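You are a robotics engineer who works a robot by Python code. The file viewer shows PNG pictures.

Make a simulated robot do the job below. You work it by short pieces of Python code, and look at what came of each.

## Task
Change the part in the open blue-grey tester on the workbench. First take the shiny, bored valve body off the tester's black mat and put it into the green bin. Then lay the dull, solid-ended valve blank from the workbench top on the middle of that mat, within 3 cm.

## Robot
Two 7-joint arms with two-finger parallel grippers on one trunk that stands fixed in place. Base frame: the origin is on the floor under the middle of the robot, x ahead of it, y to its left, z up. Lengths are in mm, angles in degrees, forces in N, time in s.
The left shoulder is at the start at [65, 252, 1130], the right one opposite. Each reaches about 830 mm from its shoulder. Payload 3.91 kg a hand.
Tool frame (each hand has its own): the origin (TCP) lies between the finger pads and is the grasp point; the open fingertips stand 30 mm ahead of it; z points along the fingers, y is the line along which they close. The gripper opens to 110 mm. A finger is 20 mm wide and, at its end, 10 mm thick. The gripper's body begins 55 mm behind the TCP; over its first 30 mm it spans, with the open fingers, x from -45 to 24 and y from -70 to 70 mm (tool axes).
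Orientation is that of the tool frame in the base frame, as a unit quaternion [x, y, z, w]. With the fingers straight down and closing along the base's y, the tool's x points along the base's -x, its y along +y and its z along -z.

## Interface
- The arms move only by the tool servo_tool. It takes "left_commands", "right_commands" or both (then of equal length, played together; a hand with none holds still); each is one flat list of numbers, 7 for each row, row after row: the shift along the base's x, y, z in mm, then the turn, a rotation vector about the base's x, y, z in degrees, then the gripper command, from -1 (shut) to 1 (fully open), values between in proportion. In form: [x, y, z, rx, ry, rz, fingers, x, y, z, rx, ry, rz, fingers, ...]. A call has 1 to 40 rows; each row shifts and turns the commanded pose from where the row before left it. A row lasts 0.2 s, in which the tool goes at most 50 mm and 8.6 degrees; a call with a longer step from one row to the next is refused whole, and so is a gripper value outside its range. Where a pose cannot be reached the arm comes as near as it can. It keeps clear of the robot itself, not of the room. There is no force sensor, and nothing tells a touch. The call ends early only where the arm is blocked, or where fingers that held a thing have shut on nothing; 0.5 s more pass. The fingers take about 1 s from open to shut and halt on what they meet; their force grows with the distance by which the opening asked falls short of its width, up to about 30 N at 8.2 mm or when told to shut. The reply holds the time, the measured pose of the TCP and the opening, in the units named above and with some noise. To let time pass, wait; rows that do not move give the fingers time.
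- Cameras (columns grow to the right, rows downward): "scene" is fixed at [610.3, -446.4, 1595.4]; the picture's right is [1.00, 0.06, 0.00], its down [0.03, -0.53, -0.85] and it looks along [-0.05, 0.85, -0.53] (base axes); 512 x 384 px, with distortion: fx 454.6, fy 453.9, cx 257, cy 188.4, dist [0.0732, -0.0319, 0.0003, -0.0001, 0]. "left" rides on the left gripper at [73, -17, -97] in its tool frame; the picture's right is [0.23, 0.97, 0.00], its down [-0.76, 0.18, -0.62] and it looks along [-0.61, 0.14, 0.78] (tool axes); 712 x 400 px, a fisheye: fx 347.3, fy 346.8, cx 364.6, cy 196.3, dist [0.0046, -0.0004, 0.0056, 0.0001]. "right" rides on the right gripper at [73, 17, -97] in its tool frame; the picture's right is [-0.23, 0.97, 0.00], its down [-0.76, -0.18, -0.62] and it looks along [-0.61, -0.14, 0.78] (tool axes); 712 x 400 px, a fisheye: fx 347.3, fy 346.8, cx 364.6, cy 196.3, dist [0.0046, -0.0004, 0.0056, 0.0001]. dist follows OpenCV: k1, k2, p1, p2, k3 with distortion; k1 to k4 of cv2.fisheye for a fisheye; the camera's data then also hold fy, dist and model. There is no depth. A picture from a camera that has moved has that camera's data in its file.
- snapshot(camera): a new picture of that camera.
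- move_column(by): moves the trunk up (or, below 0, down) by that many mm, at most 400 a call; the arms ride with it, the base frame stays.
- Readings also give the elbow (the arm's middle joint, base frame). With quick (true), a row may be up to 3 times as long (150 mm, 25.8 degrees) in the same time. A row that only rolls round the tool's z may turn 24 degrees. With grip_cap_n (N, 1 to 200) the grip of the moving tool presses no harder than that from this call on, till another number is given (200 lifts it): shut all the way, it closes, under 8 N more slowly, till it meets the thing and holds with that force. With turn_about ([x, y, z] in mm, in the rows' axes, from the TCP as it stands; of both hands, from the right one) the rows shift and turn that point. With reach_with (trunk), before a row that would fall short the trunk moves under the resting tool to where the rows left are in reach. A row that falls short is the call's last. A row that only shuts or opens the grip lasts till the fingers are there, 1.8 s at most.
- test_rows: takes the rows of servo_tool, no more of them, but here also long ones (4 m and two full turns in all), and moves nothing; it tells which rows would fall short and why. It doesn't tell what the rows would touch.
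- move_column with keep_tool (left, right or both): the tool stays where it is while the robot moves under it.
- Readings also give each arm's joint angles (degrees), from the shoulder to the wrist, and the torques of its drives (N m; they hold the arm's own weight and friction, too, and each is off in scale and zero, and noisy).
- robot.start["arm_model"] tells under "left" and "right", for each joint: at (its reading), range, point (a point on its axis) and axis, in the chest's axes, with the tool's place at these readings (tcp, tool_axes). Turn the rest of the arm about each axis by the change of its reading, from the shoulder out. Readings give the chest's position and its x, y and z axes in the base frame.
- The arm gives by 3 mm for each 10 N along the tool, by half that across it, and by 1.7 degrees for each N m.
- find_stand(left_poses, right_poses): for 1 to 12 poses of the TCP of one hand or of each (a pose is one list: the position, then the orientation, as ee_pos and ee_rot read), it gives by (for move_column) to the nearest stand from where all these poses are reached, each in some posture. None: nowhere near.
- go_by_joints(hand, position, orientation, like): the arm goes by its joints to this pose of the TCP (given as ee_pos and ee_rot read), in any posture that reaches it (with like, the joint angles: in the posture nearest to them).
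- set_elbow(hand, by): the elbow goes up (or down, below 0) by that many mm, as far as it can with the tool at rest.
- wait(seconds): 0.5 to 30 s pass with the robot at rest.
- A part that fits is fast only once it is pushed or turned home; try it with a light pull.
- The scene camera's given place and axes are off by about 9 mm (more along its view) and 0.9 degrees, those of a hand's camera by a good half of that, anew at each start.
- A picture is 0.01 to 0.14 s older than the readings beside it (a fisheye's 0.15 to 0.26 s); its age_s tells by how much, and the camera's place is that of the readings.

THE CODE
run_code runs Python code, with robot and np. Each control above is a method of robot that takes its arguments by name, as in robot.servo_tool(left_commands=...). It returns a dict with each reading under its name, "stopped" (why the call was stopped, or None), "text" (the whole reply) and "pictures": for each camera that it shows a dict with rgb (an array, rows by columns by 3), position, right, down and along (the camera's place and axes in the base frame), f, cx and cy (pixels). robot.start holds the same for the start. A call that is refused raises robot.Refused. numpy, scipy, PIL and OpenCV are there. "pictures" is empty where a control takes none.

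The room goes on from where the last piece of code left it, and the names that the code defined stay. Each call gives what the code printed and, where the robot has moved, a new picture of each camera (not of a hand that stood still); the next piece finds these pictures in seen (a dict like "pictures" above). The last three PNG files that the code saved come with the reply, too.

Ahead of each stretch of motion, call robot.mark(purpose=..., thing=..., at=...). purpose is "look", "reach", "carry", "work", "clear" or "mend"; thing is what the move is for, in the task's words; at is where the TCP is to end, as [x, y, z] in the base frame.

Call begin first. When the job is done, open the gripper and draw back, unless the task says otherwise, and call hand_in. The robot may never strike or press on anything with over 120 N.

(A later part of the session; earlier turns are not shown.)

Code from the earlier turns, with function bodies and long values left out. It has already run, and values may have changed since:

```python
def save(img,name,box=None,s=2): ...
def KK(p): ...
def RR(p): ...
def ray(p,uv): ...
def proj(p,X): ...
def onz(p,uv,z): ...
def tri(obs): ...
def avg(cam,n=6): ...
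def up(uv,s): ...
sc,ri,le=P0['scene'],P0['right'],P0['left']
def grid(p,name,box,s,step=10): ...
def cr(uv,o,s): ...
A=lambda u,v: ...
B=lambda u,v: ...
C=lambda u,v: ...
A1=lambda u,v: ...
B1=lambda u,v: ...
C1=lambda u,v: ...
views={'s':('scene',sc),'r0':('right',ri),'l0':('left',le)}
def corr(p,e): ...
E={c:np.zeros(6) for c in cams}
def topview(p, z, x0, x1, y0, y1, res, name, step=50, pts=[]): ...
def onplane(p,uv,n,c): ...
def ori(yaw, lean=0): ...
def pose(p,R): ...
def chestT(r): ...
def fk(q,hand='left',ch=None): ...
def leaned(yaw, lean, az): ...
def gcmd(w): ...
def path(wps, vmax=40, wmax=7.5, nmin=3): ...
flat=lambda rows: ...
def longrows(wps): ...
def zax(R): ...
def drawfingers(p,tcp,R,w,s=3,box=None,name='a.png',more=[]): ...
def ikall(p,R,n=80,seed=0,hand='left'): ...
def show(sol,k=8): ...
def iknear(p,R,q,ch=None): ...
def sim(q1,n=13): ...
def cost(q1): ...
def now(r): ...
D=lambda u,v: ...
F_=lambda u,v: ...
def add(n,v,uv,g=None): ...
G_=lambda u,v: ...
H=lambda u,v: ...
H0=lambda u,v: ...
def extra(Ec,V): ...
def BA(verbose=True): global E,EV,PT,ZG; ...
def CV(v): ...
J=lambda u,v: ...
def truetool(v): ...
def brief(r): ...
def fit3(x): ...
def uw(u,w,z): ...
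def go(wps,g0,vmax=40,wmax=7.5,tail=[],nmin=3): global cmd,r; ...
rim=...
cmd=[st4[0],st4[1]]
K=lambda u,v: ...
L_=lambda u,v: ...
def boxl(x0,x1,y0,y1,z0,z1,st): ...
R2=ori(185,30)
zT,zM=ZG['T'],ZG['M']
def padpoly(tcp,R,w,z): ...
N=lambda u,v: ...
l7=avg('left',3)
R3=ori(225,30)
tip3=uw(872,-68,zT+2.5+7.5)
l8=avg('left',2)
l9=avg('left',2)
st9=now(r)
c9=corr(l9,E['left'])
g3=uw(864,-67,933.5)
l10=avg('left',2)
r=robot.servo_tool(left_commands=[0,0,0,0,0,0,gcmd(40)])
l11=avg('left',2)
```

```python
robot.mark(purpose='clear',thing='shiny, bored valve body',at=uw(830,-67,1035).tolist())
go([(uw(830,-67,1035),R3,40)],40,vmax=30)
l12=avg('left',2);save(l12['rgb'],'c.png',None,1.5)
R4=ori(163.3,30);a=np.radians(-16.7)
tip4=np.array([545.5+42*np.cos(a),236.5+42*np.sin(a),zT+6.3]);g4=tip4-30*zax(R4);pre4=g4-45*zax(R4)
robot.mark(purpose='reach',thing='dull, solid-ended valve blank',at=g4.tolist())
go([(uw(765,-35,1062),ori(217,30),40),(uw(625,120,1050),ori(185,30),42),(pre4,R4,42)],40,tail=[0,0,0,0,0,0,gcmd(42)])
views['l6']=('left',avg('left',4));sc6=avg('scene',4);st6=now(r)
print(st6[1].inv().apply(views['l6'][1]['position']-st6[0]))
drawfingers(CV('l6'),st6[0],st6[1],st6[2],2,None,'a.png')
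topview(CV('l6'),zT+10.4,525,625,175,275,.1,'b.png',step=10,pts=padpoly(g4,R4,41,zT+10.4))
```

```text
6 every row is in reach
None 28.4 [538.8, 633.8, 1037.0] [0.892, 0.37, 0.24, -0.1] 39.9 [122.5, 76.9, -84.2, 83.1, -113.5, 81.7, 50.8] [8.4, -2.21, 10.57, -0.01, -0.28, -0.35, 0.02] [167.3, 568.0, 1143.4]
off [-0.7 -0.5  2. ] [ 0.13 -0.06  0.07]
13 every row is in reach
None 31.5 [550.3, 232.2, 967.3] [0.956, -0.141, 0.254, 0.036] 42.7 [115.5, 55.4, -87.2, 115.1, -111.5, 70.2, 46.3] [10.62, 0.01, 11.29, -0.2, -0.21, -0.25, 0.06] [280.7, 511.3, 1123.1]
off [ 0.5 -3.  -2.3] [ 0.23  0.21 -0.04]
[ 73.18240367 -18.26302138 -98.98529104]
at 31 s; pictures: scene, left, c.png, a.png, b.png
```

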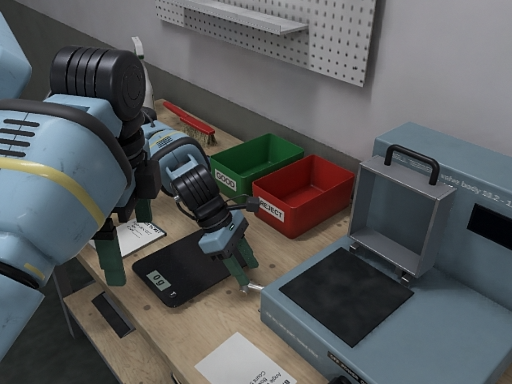

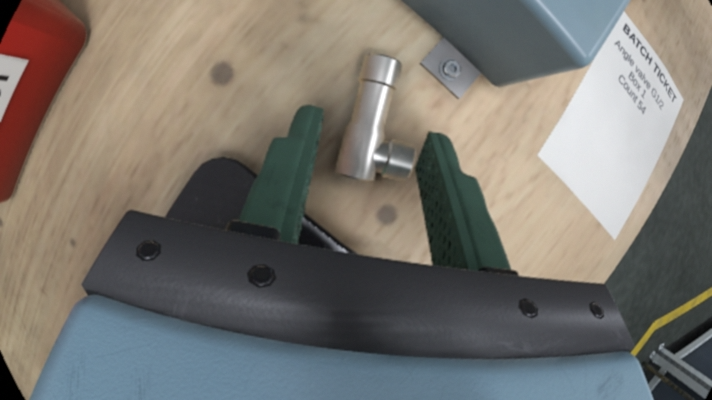

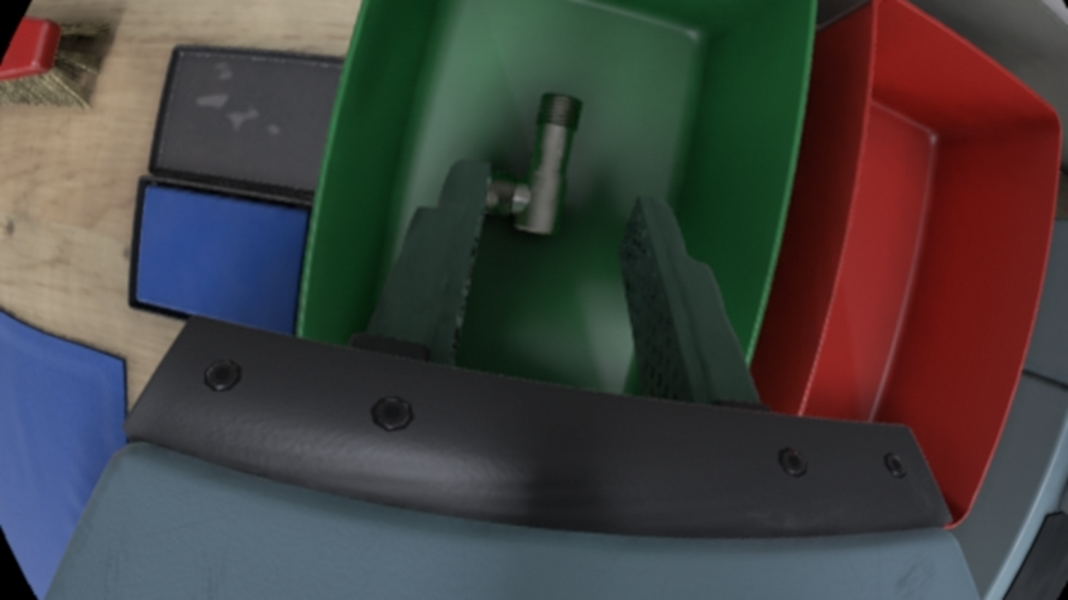

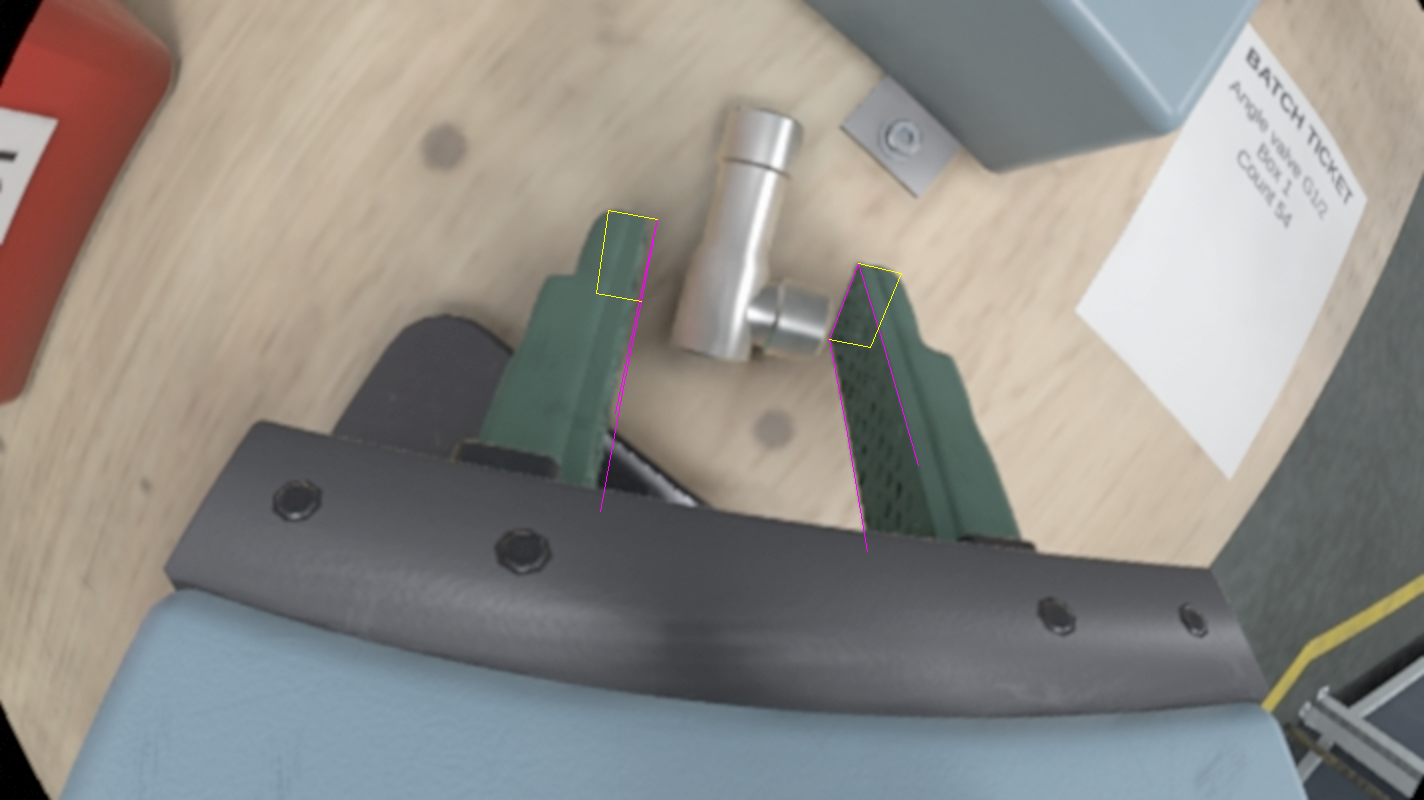

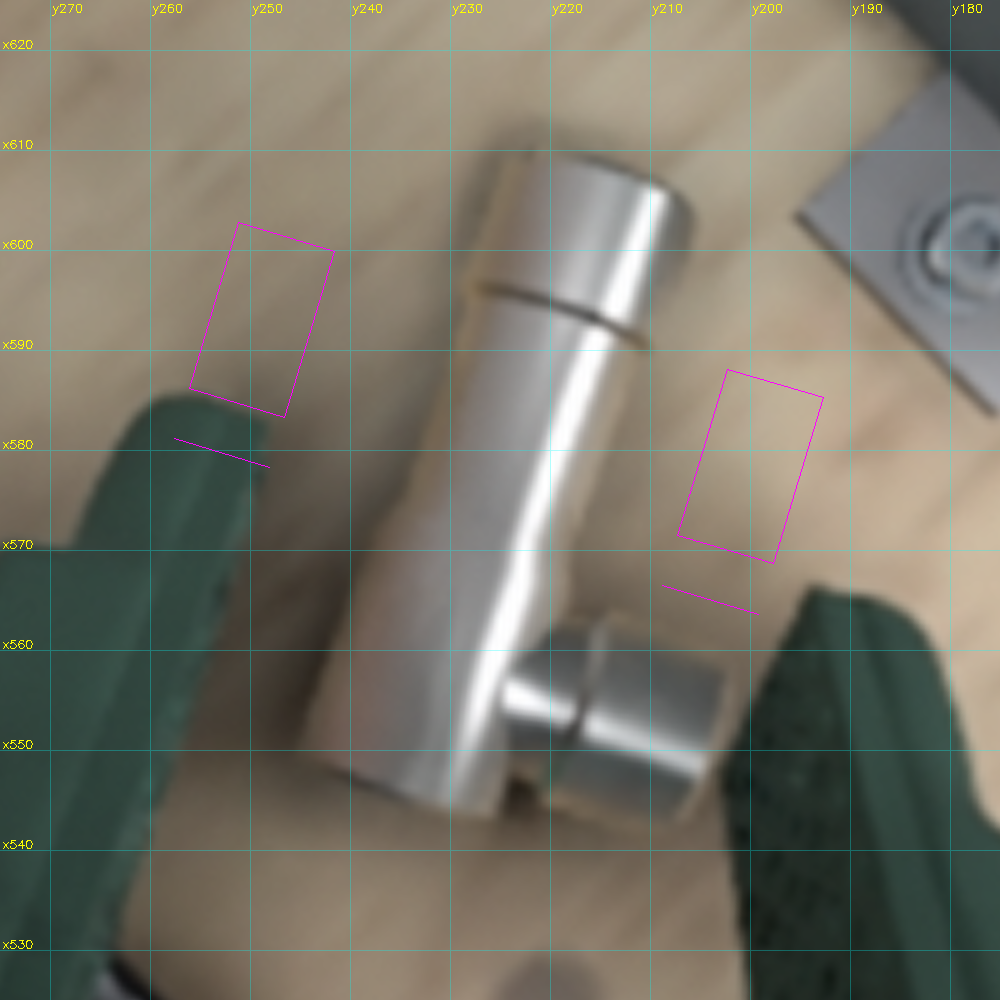

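```python
R4=ori(162.5,30)
g4=np.array([584.7,223.0,0])-30*zax(R4);g4[2]=929.5
robot.mark(purpose='reach',thing='dull, solid-ended valve blank',at=g4.tolist())
go([(g4,R4,38)],42,vmax=14)
s=now(r);l13=avg('left',2)
if s[0][2]<931.6 and np.linalg.norm(s[0]-g4)<3.5:
    r=robot.servo_tool(left_commands=[0,0,0,0,0,0,-1]);brief(r)
st14=now(r);l14=avg('left',3);sc14=avg('scene',3)
save(np.hstack([l13['rgb'][60:270,280:480],l14['rgb'][60:270,280:480]]),'b.png',None,3.5)
drawfingers(corr(sc14,E['scene']),st14[0],st14[1],st14[2],8,(185,190,305,320),'c.png')
```

```text
5 every row is in reach
None 32.9 [570.2, 227.2, 931.1] [0.955, -0.147, 0.256, 0.039] 36.7 [111.3, 52.9, -88.3, 110.3, -115.2, 65.9, 44.7] [10.05, 0.1, 9.09, 0.15, -0.2, -0.51, -0.03] [289.1, 500.7, 1105.3]
off [-0.2 -0.3  1.6] [ 0.04 -0.02  0.01]
None 33.7 [570.3, 226.9, 931.1] [0.954, -0.148, 0.257, 0.04] 19.3 [111.2, 52.9, -88.3, 110.3, -115.2, 65.8, 44.6] [9.2, 0.76, 8.5, -0.07, -0.22, -0.33, -0.03] [289.1, 500.7, 1105.3]
at 34 s; pictures: scene, left, b.png, c.png
```

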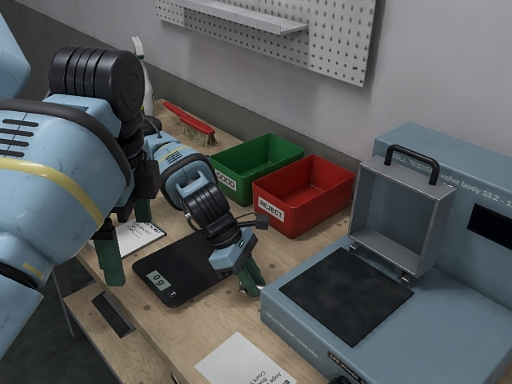

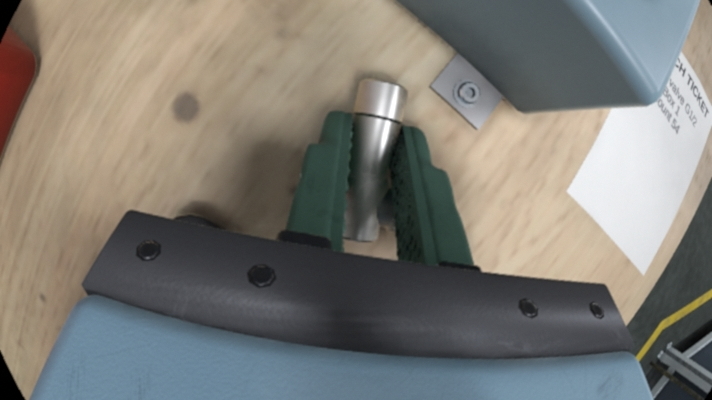

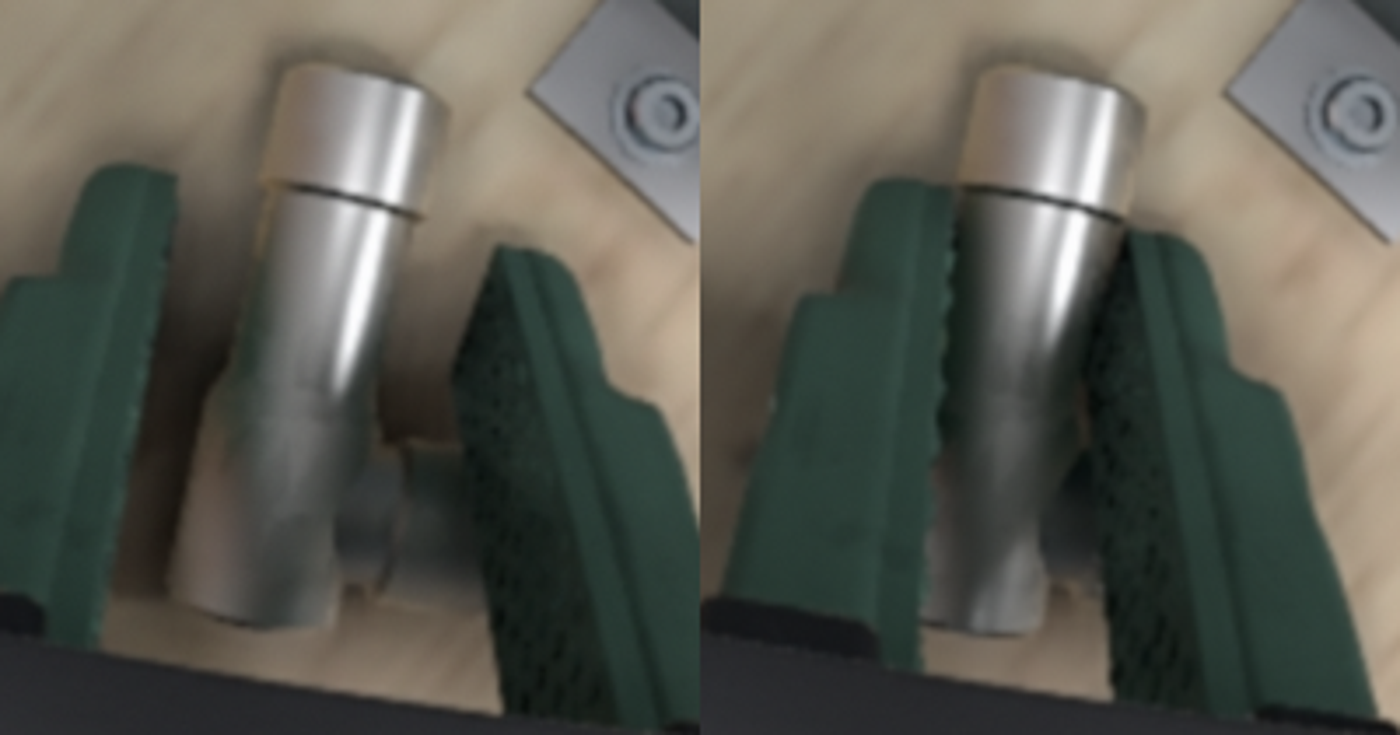

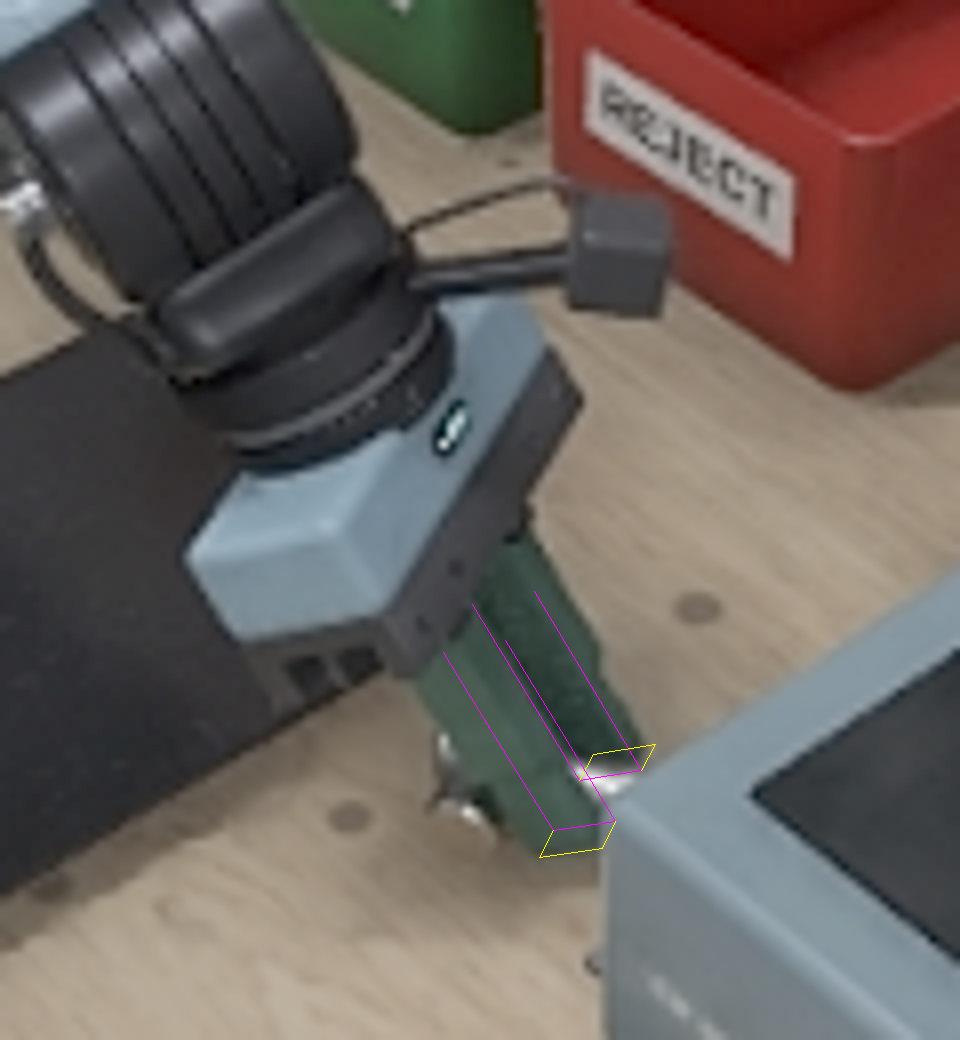

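```python
mc=np.mean([PT[k] for k in ['matFL','matFR','matBR','matBL']],0);a=np.radians(-17.5)
ax=np.array([np.cos(a),np.sin(a),0]);lat=np.array([-np.sin(a),np.cos(a),0])
g5=mc+10*ax+5*lat-30*zax(R4);g5[2]=931.1+zM-zT-.3;print(mc,g5)
robot.mark(purpose='carry',thing='dull, solid-ended valve blank',at=g5.tolist())
go([(cmd[0]+[0,0,28],R4,0)],0,vmax=15)
l15=avg('left',2)
save(np.hstack([l14['rgb'][60:270,290:470],l15['rgb'][60:270,290:470]]),'b.png',None,4)
```

```text
[746.4587899  151.68859254 985.70353442] [ 743.19373414  157.96070629 1018.20140724]
4 every row is in reach
None 34.8 [570.2, 228.2, 956.6] [0.955, -0.146, 0.256, 0.038] 19.3 [114.4, 52.9, -87.8, 110.5, -112.0, 68.0, 44.0] [11.93, -0.13, 12.15, 0.15, -0.33, -0.45, -0.02] [287.2, 498.1, 1116.2]
off [-0.2  0.7 -0.9] [ 0.12 -0.03  0.15]
at 35 s; pictures: scene, left, b.png
```

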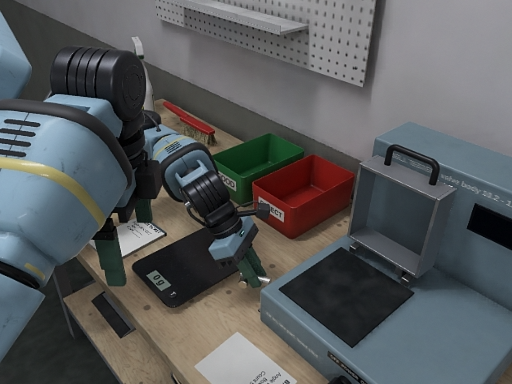

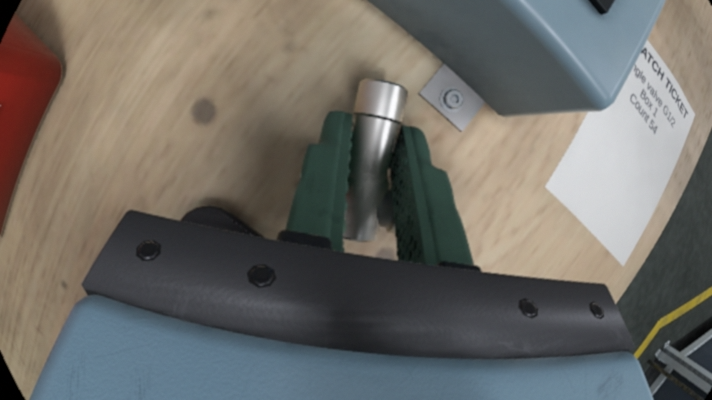

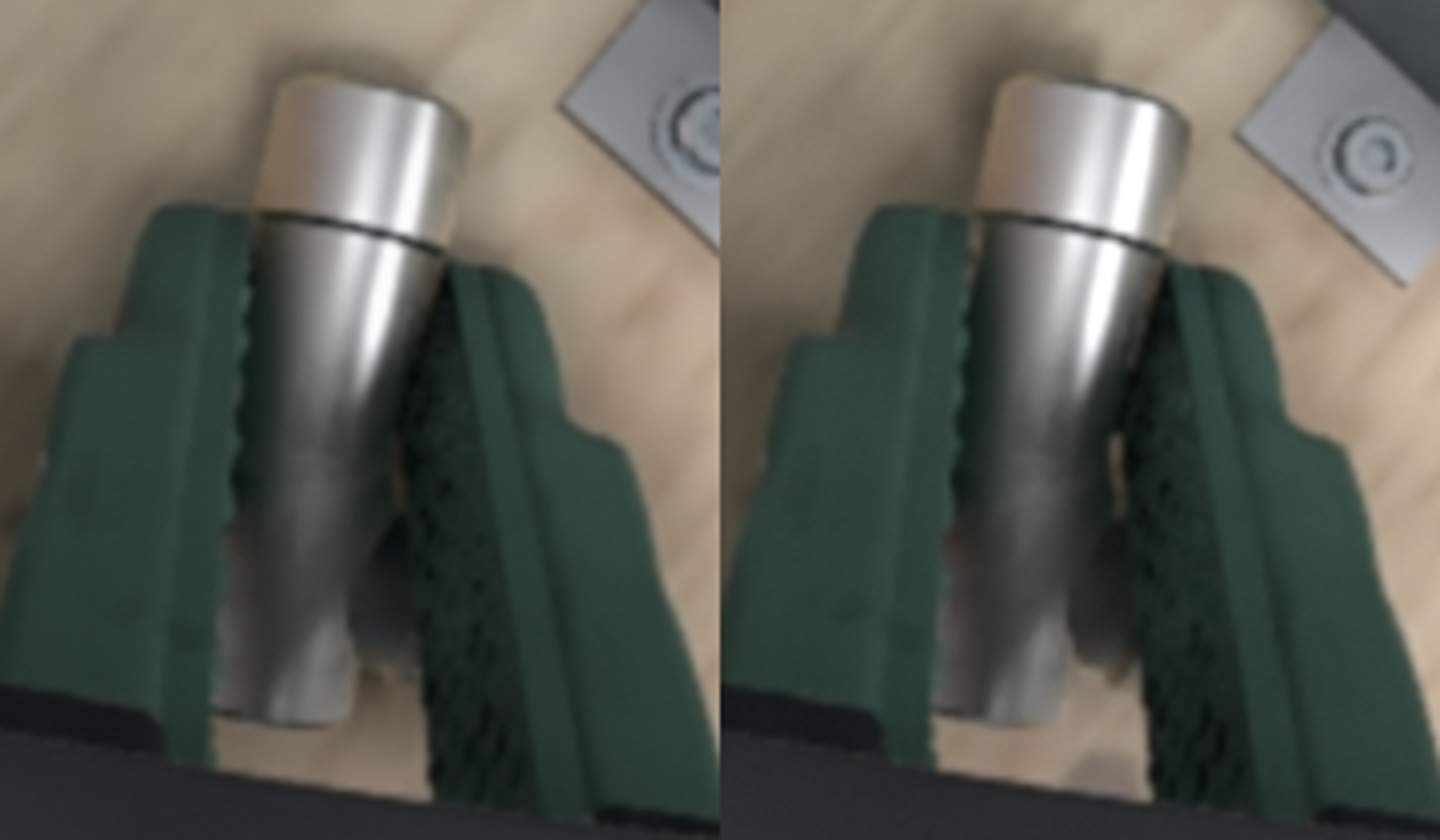

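```python
robot.mark(purpose='carry',thing='dull, solid-ended valve blank',at=g5.tolist())
wps=[(np.array([576,225,1035.]),R4,0),(np.array([635,201,1068.]),R4,0),(g5+[-14,4,38],R4,0),(g5+[0,0,5],R4,0),(g5,R4,0)]
print((np.cumsum(path([(cmd[0],cmd[1],0)]+wps,28)[:,:3],0)+cmd[0]).round())
go(wps,0,vmax=28)
st16=now(r);l16=avg('left',3);sc16=avg('scene',3)
save(np.hstack([l14['rgb'][60:270,290:470],l16['rgb'][60:270,290:470]]),'b.png',None,4)
M=[PT[k] for k in ['matFL','matFR','matBR','matBL']]
drawfingers(corr(sc16,E['scene']),st16[0],st16[1],st16[2],7,(265,190,425,355),'c.png',[[M[0],M[2]],[M[1],M[3]]])
```

```text
[[ 571.  227.  972.]
 [ 572.  227.  997.]
 [ 574.  226. 1024.]
 [ 580.  223. 1043.]
 [ 604.  214. 1060.]
 [ 633.  202. 1068.]
 [ 660.  191. 1067.]
 [ 689.  178. 1065.]
 [ 716.  167. 1060.]
 [ 733.  161. 1052.]
 [ 743.  158. 1029.]
 [ 743.  158. 1018.]]
12 every row is in reach
None 37.6 [743.6, 157.1, 1019.8] [0.954, -0.147, 0.258, 0.039] 19.3 [119.2, 20.1, -83.0, 55.5, -102.4, 68.7, 19.0] [14.14, -0.49, 7.32, 0.31, 0.14, -0.03, -0.06] [385.3, 338.5, 1146.8]
off [ 0.4 -0.9  1.6] [ 0.   -0.27  0.  ]
at 38 s; pictures: scene, left, b.png, c.png
```

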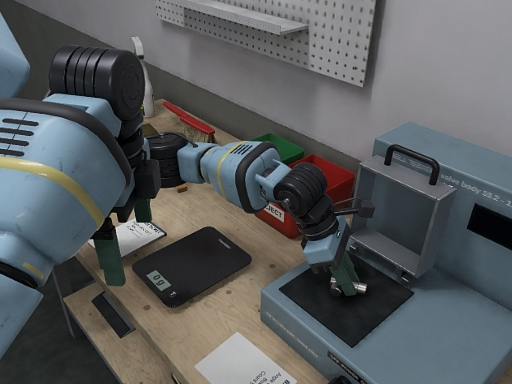

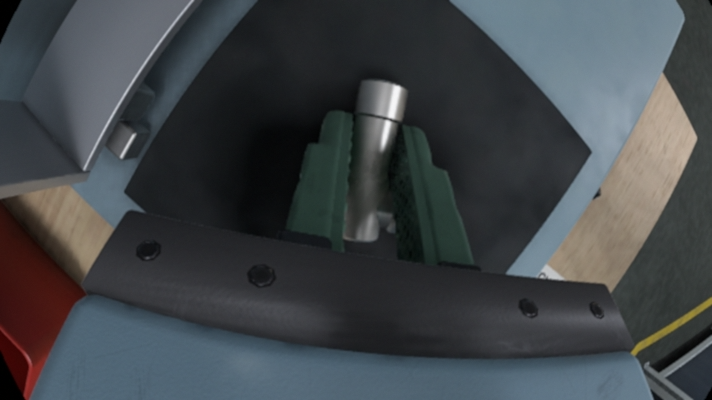

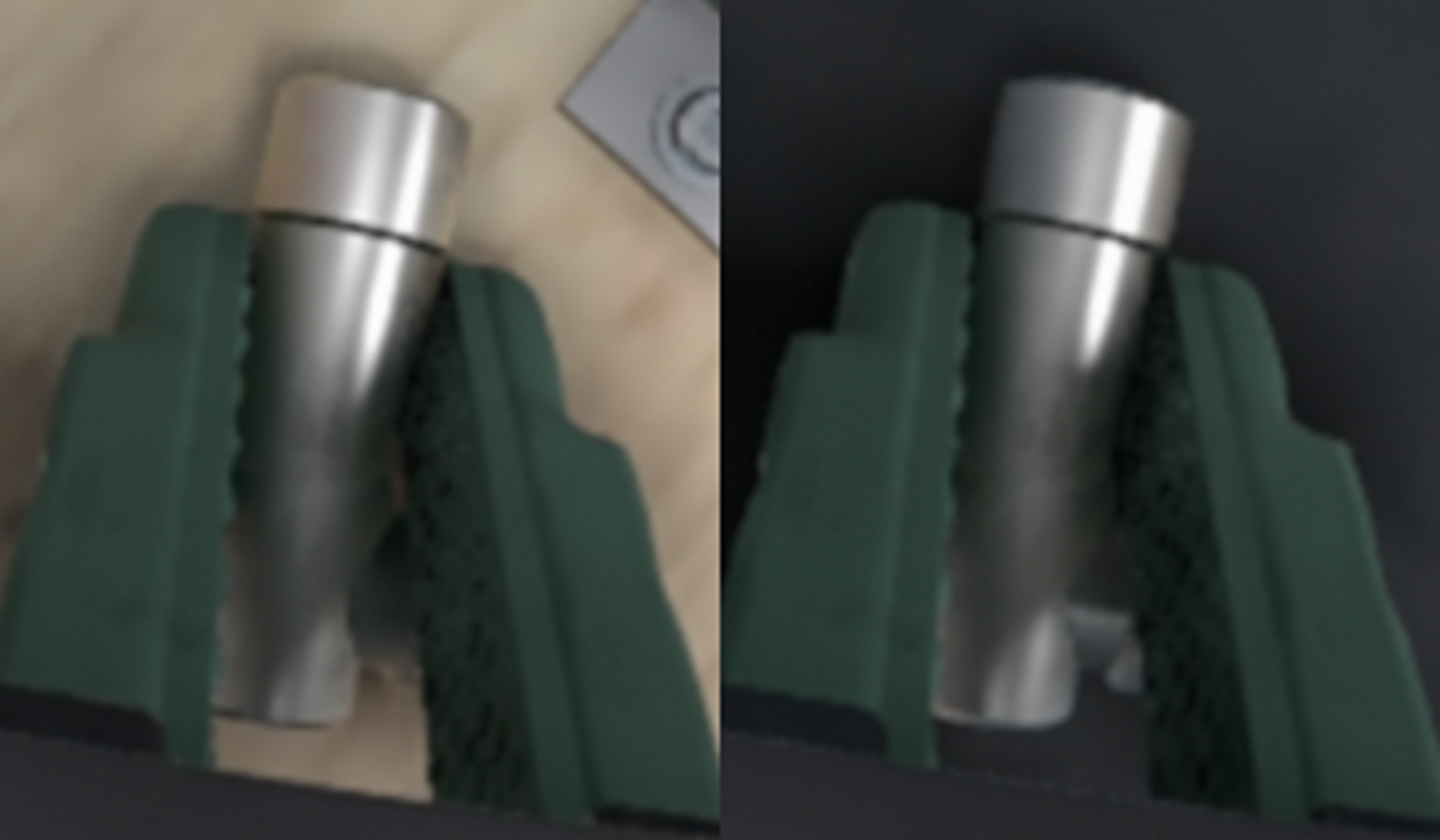

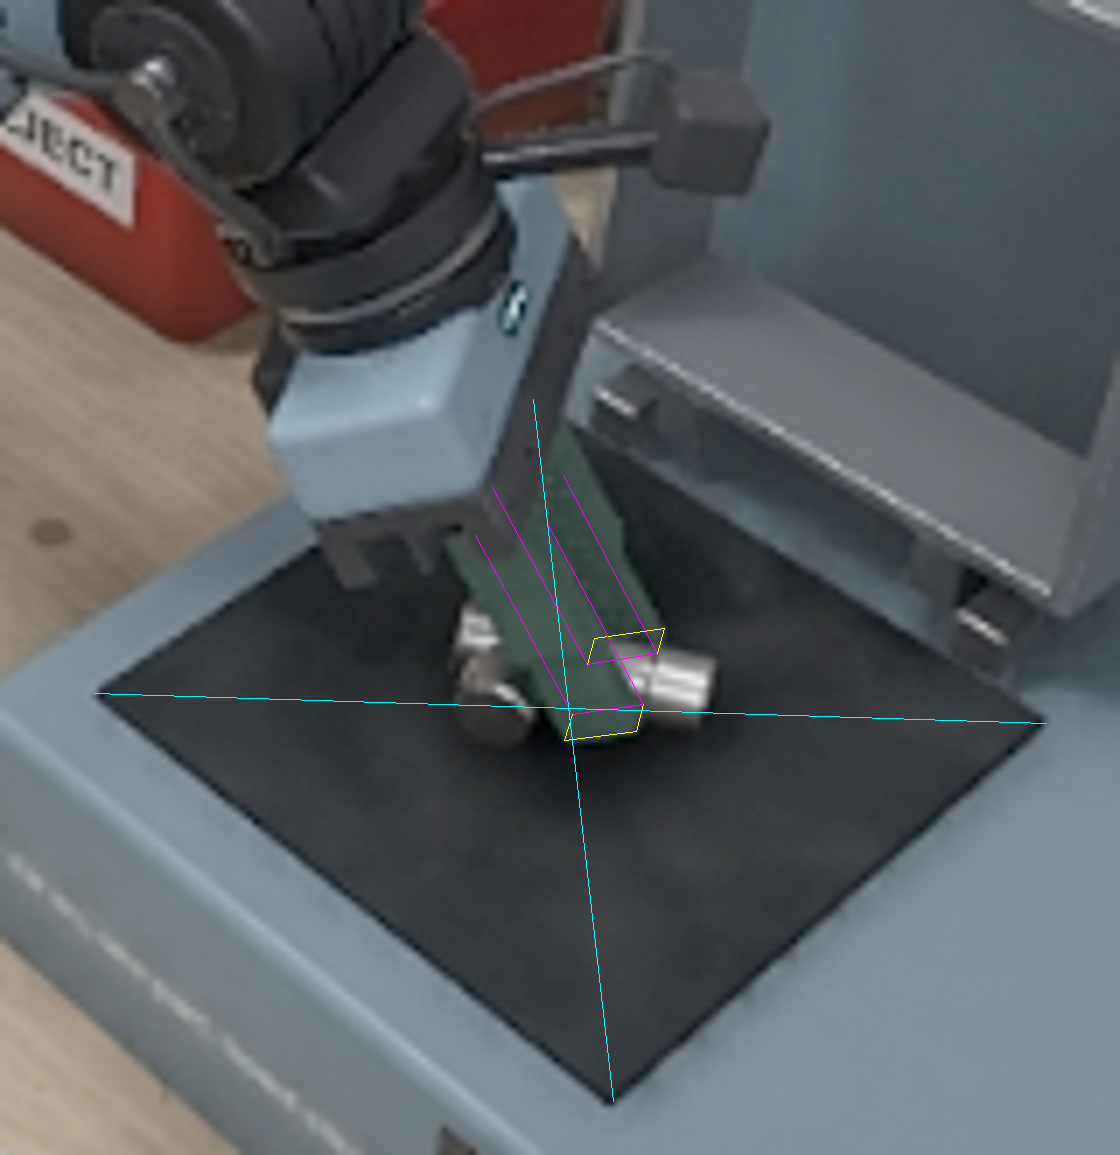

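```python
end=np.array([585,225,1140.])
robot.mark(purpose='clear',thing='dull, solid-ended valve blank',at=end.tolist())
r=robot.servo_tool(left_commands=[0,0,0,0,0,0,gcmd(46)]);brief(r)
go([(g5-55*zax(R4)+[0,0,8],R4,60),(end,R4,110)],46,vmax=32,tail=[0,0,0,0,0,0,1])
scf=avg('scene',6);cf=corr(scf,E['scene'])
circ=[mc+30*np.array([np.cos(t),np.sin(t),0]) for t in np.linspace(0,2*np.pi,40)]
topview(cf,zM+10.4,660,840,60,240,.22,'a.png',step=20,pts=[circ,[mc]])
save(np.hstack([sc['rgb'][60:,130:],scf['rgb'][60:,130:]]),'b.png',None,2)
save(np.clip(np.abs(sc6['rgb'].astype(int)-sc['rgb'])*4,0,255),'c.png',None,2)
```

```text
None 38.3 [742.4, 155.5, 1019.0] [0.954, -0.148, 0.258, 0.041] 45.4 [119.2, 20.2, -83.0, 56.0, -102.4, 68.6, 19.3] [14.01, 3.31, 6.52, -0.93, -0.57, -0.09, -0.04] [388.7, 339.0, 1149.6]
9 every row is in reach
None 40.7 [586.1, 226.0, 1139.7] [0.955, -0.145, 0.255, 0.041] 109.6 [132.2, 46.6, -79.0, 98.2, -93.9, 85.2, 35.3] [11.55, -2.42, 10.19, -1.1, -0.15, -0.32, -0.04] [305.2, 472.5, 1195.8]
off [ 1.1  1.  -0.3] [-0.22  0.13  0.17]
at 41 s; pictures: scene, left, a.png, b.png, c.png
```

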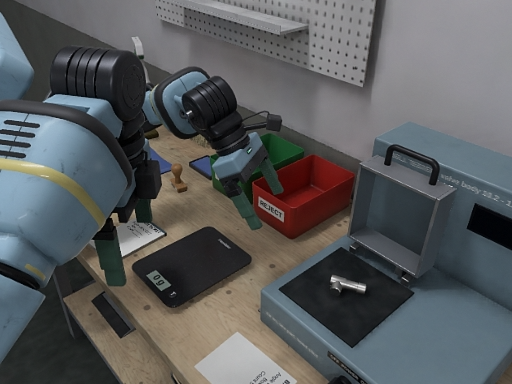

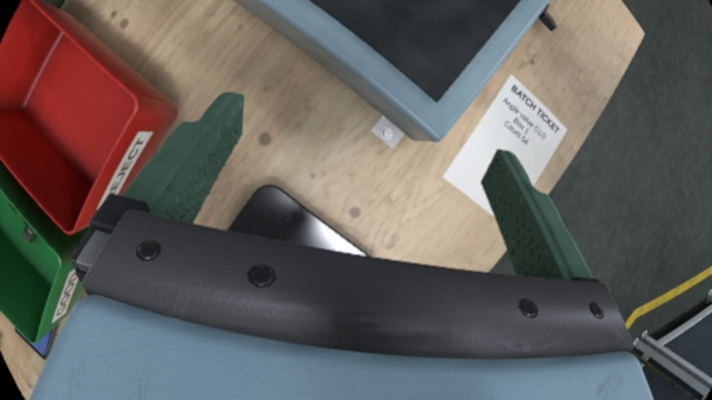

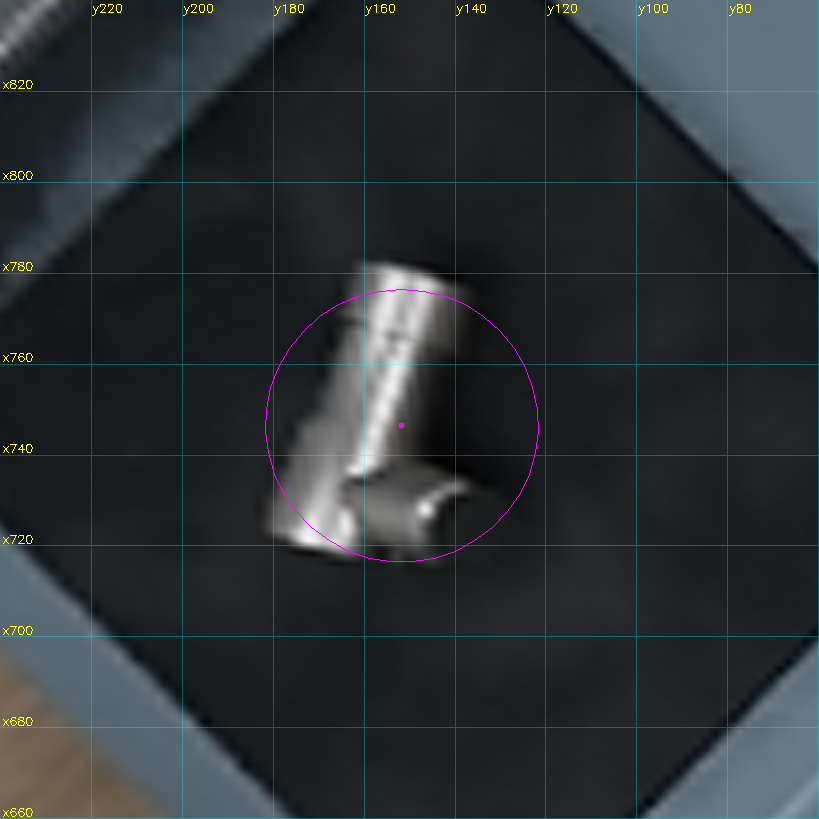

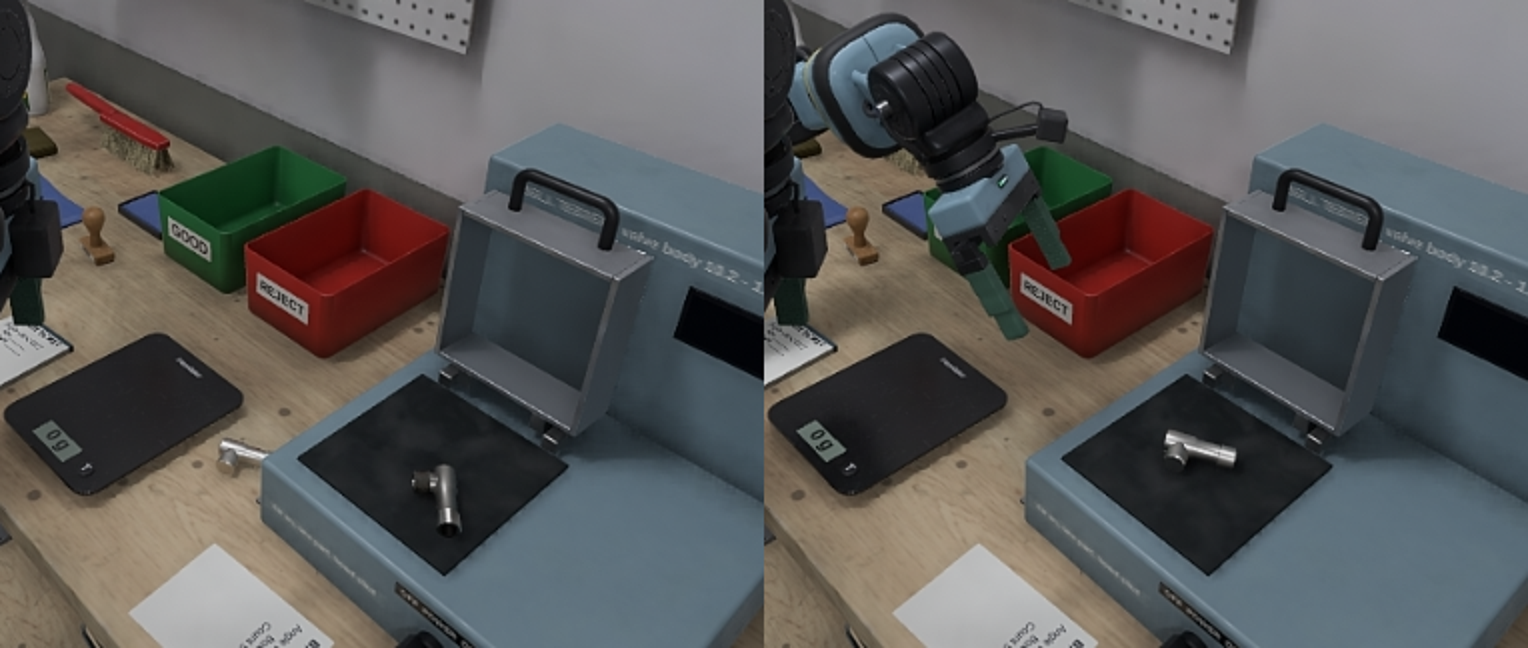

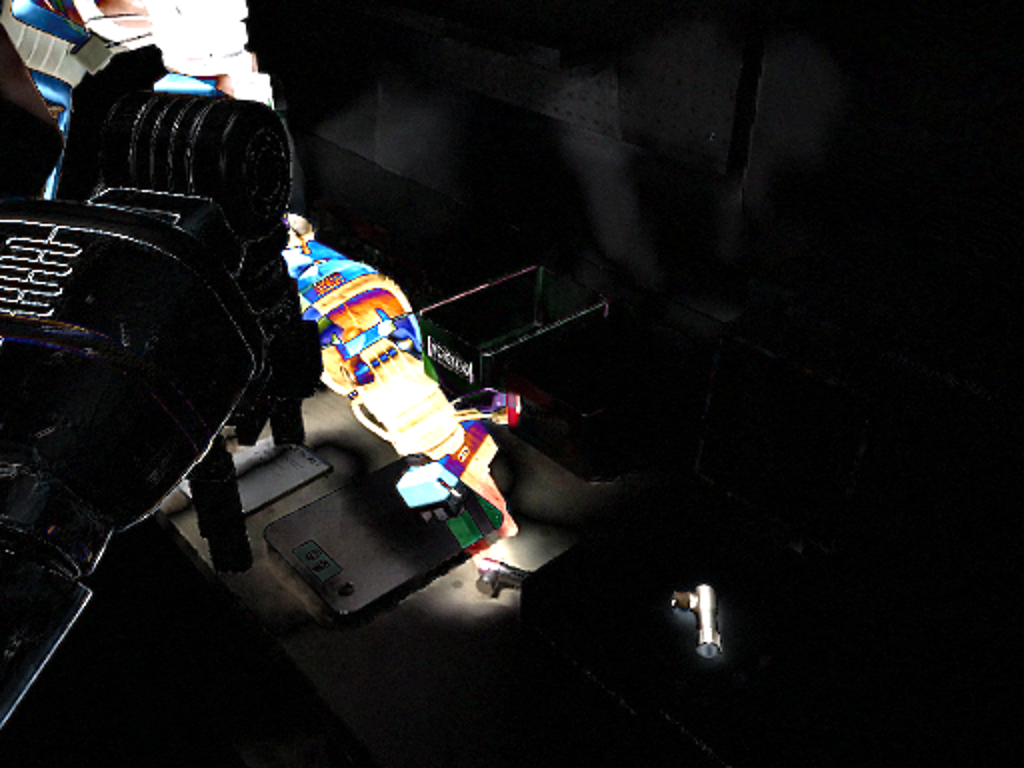

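Request:
hand_in()

```text
Handed in.
```

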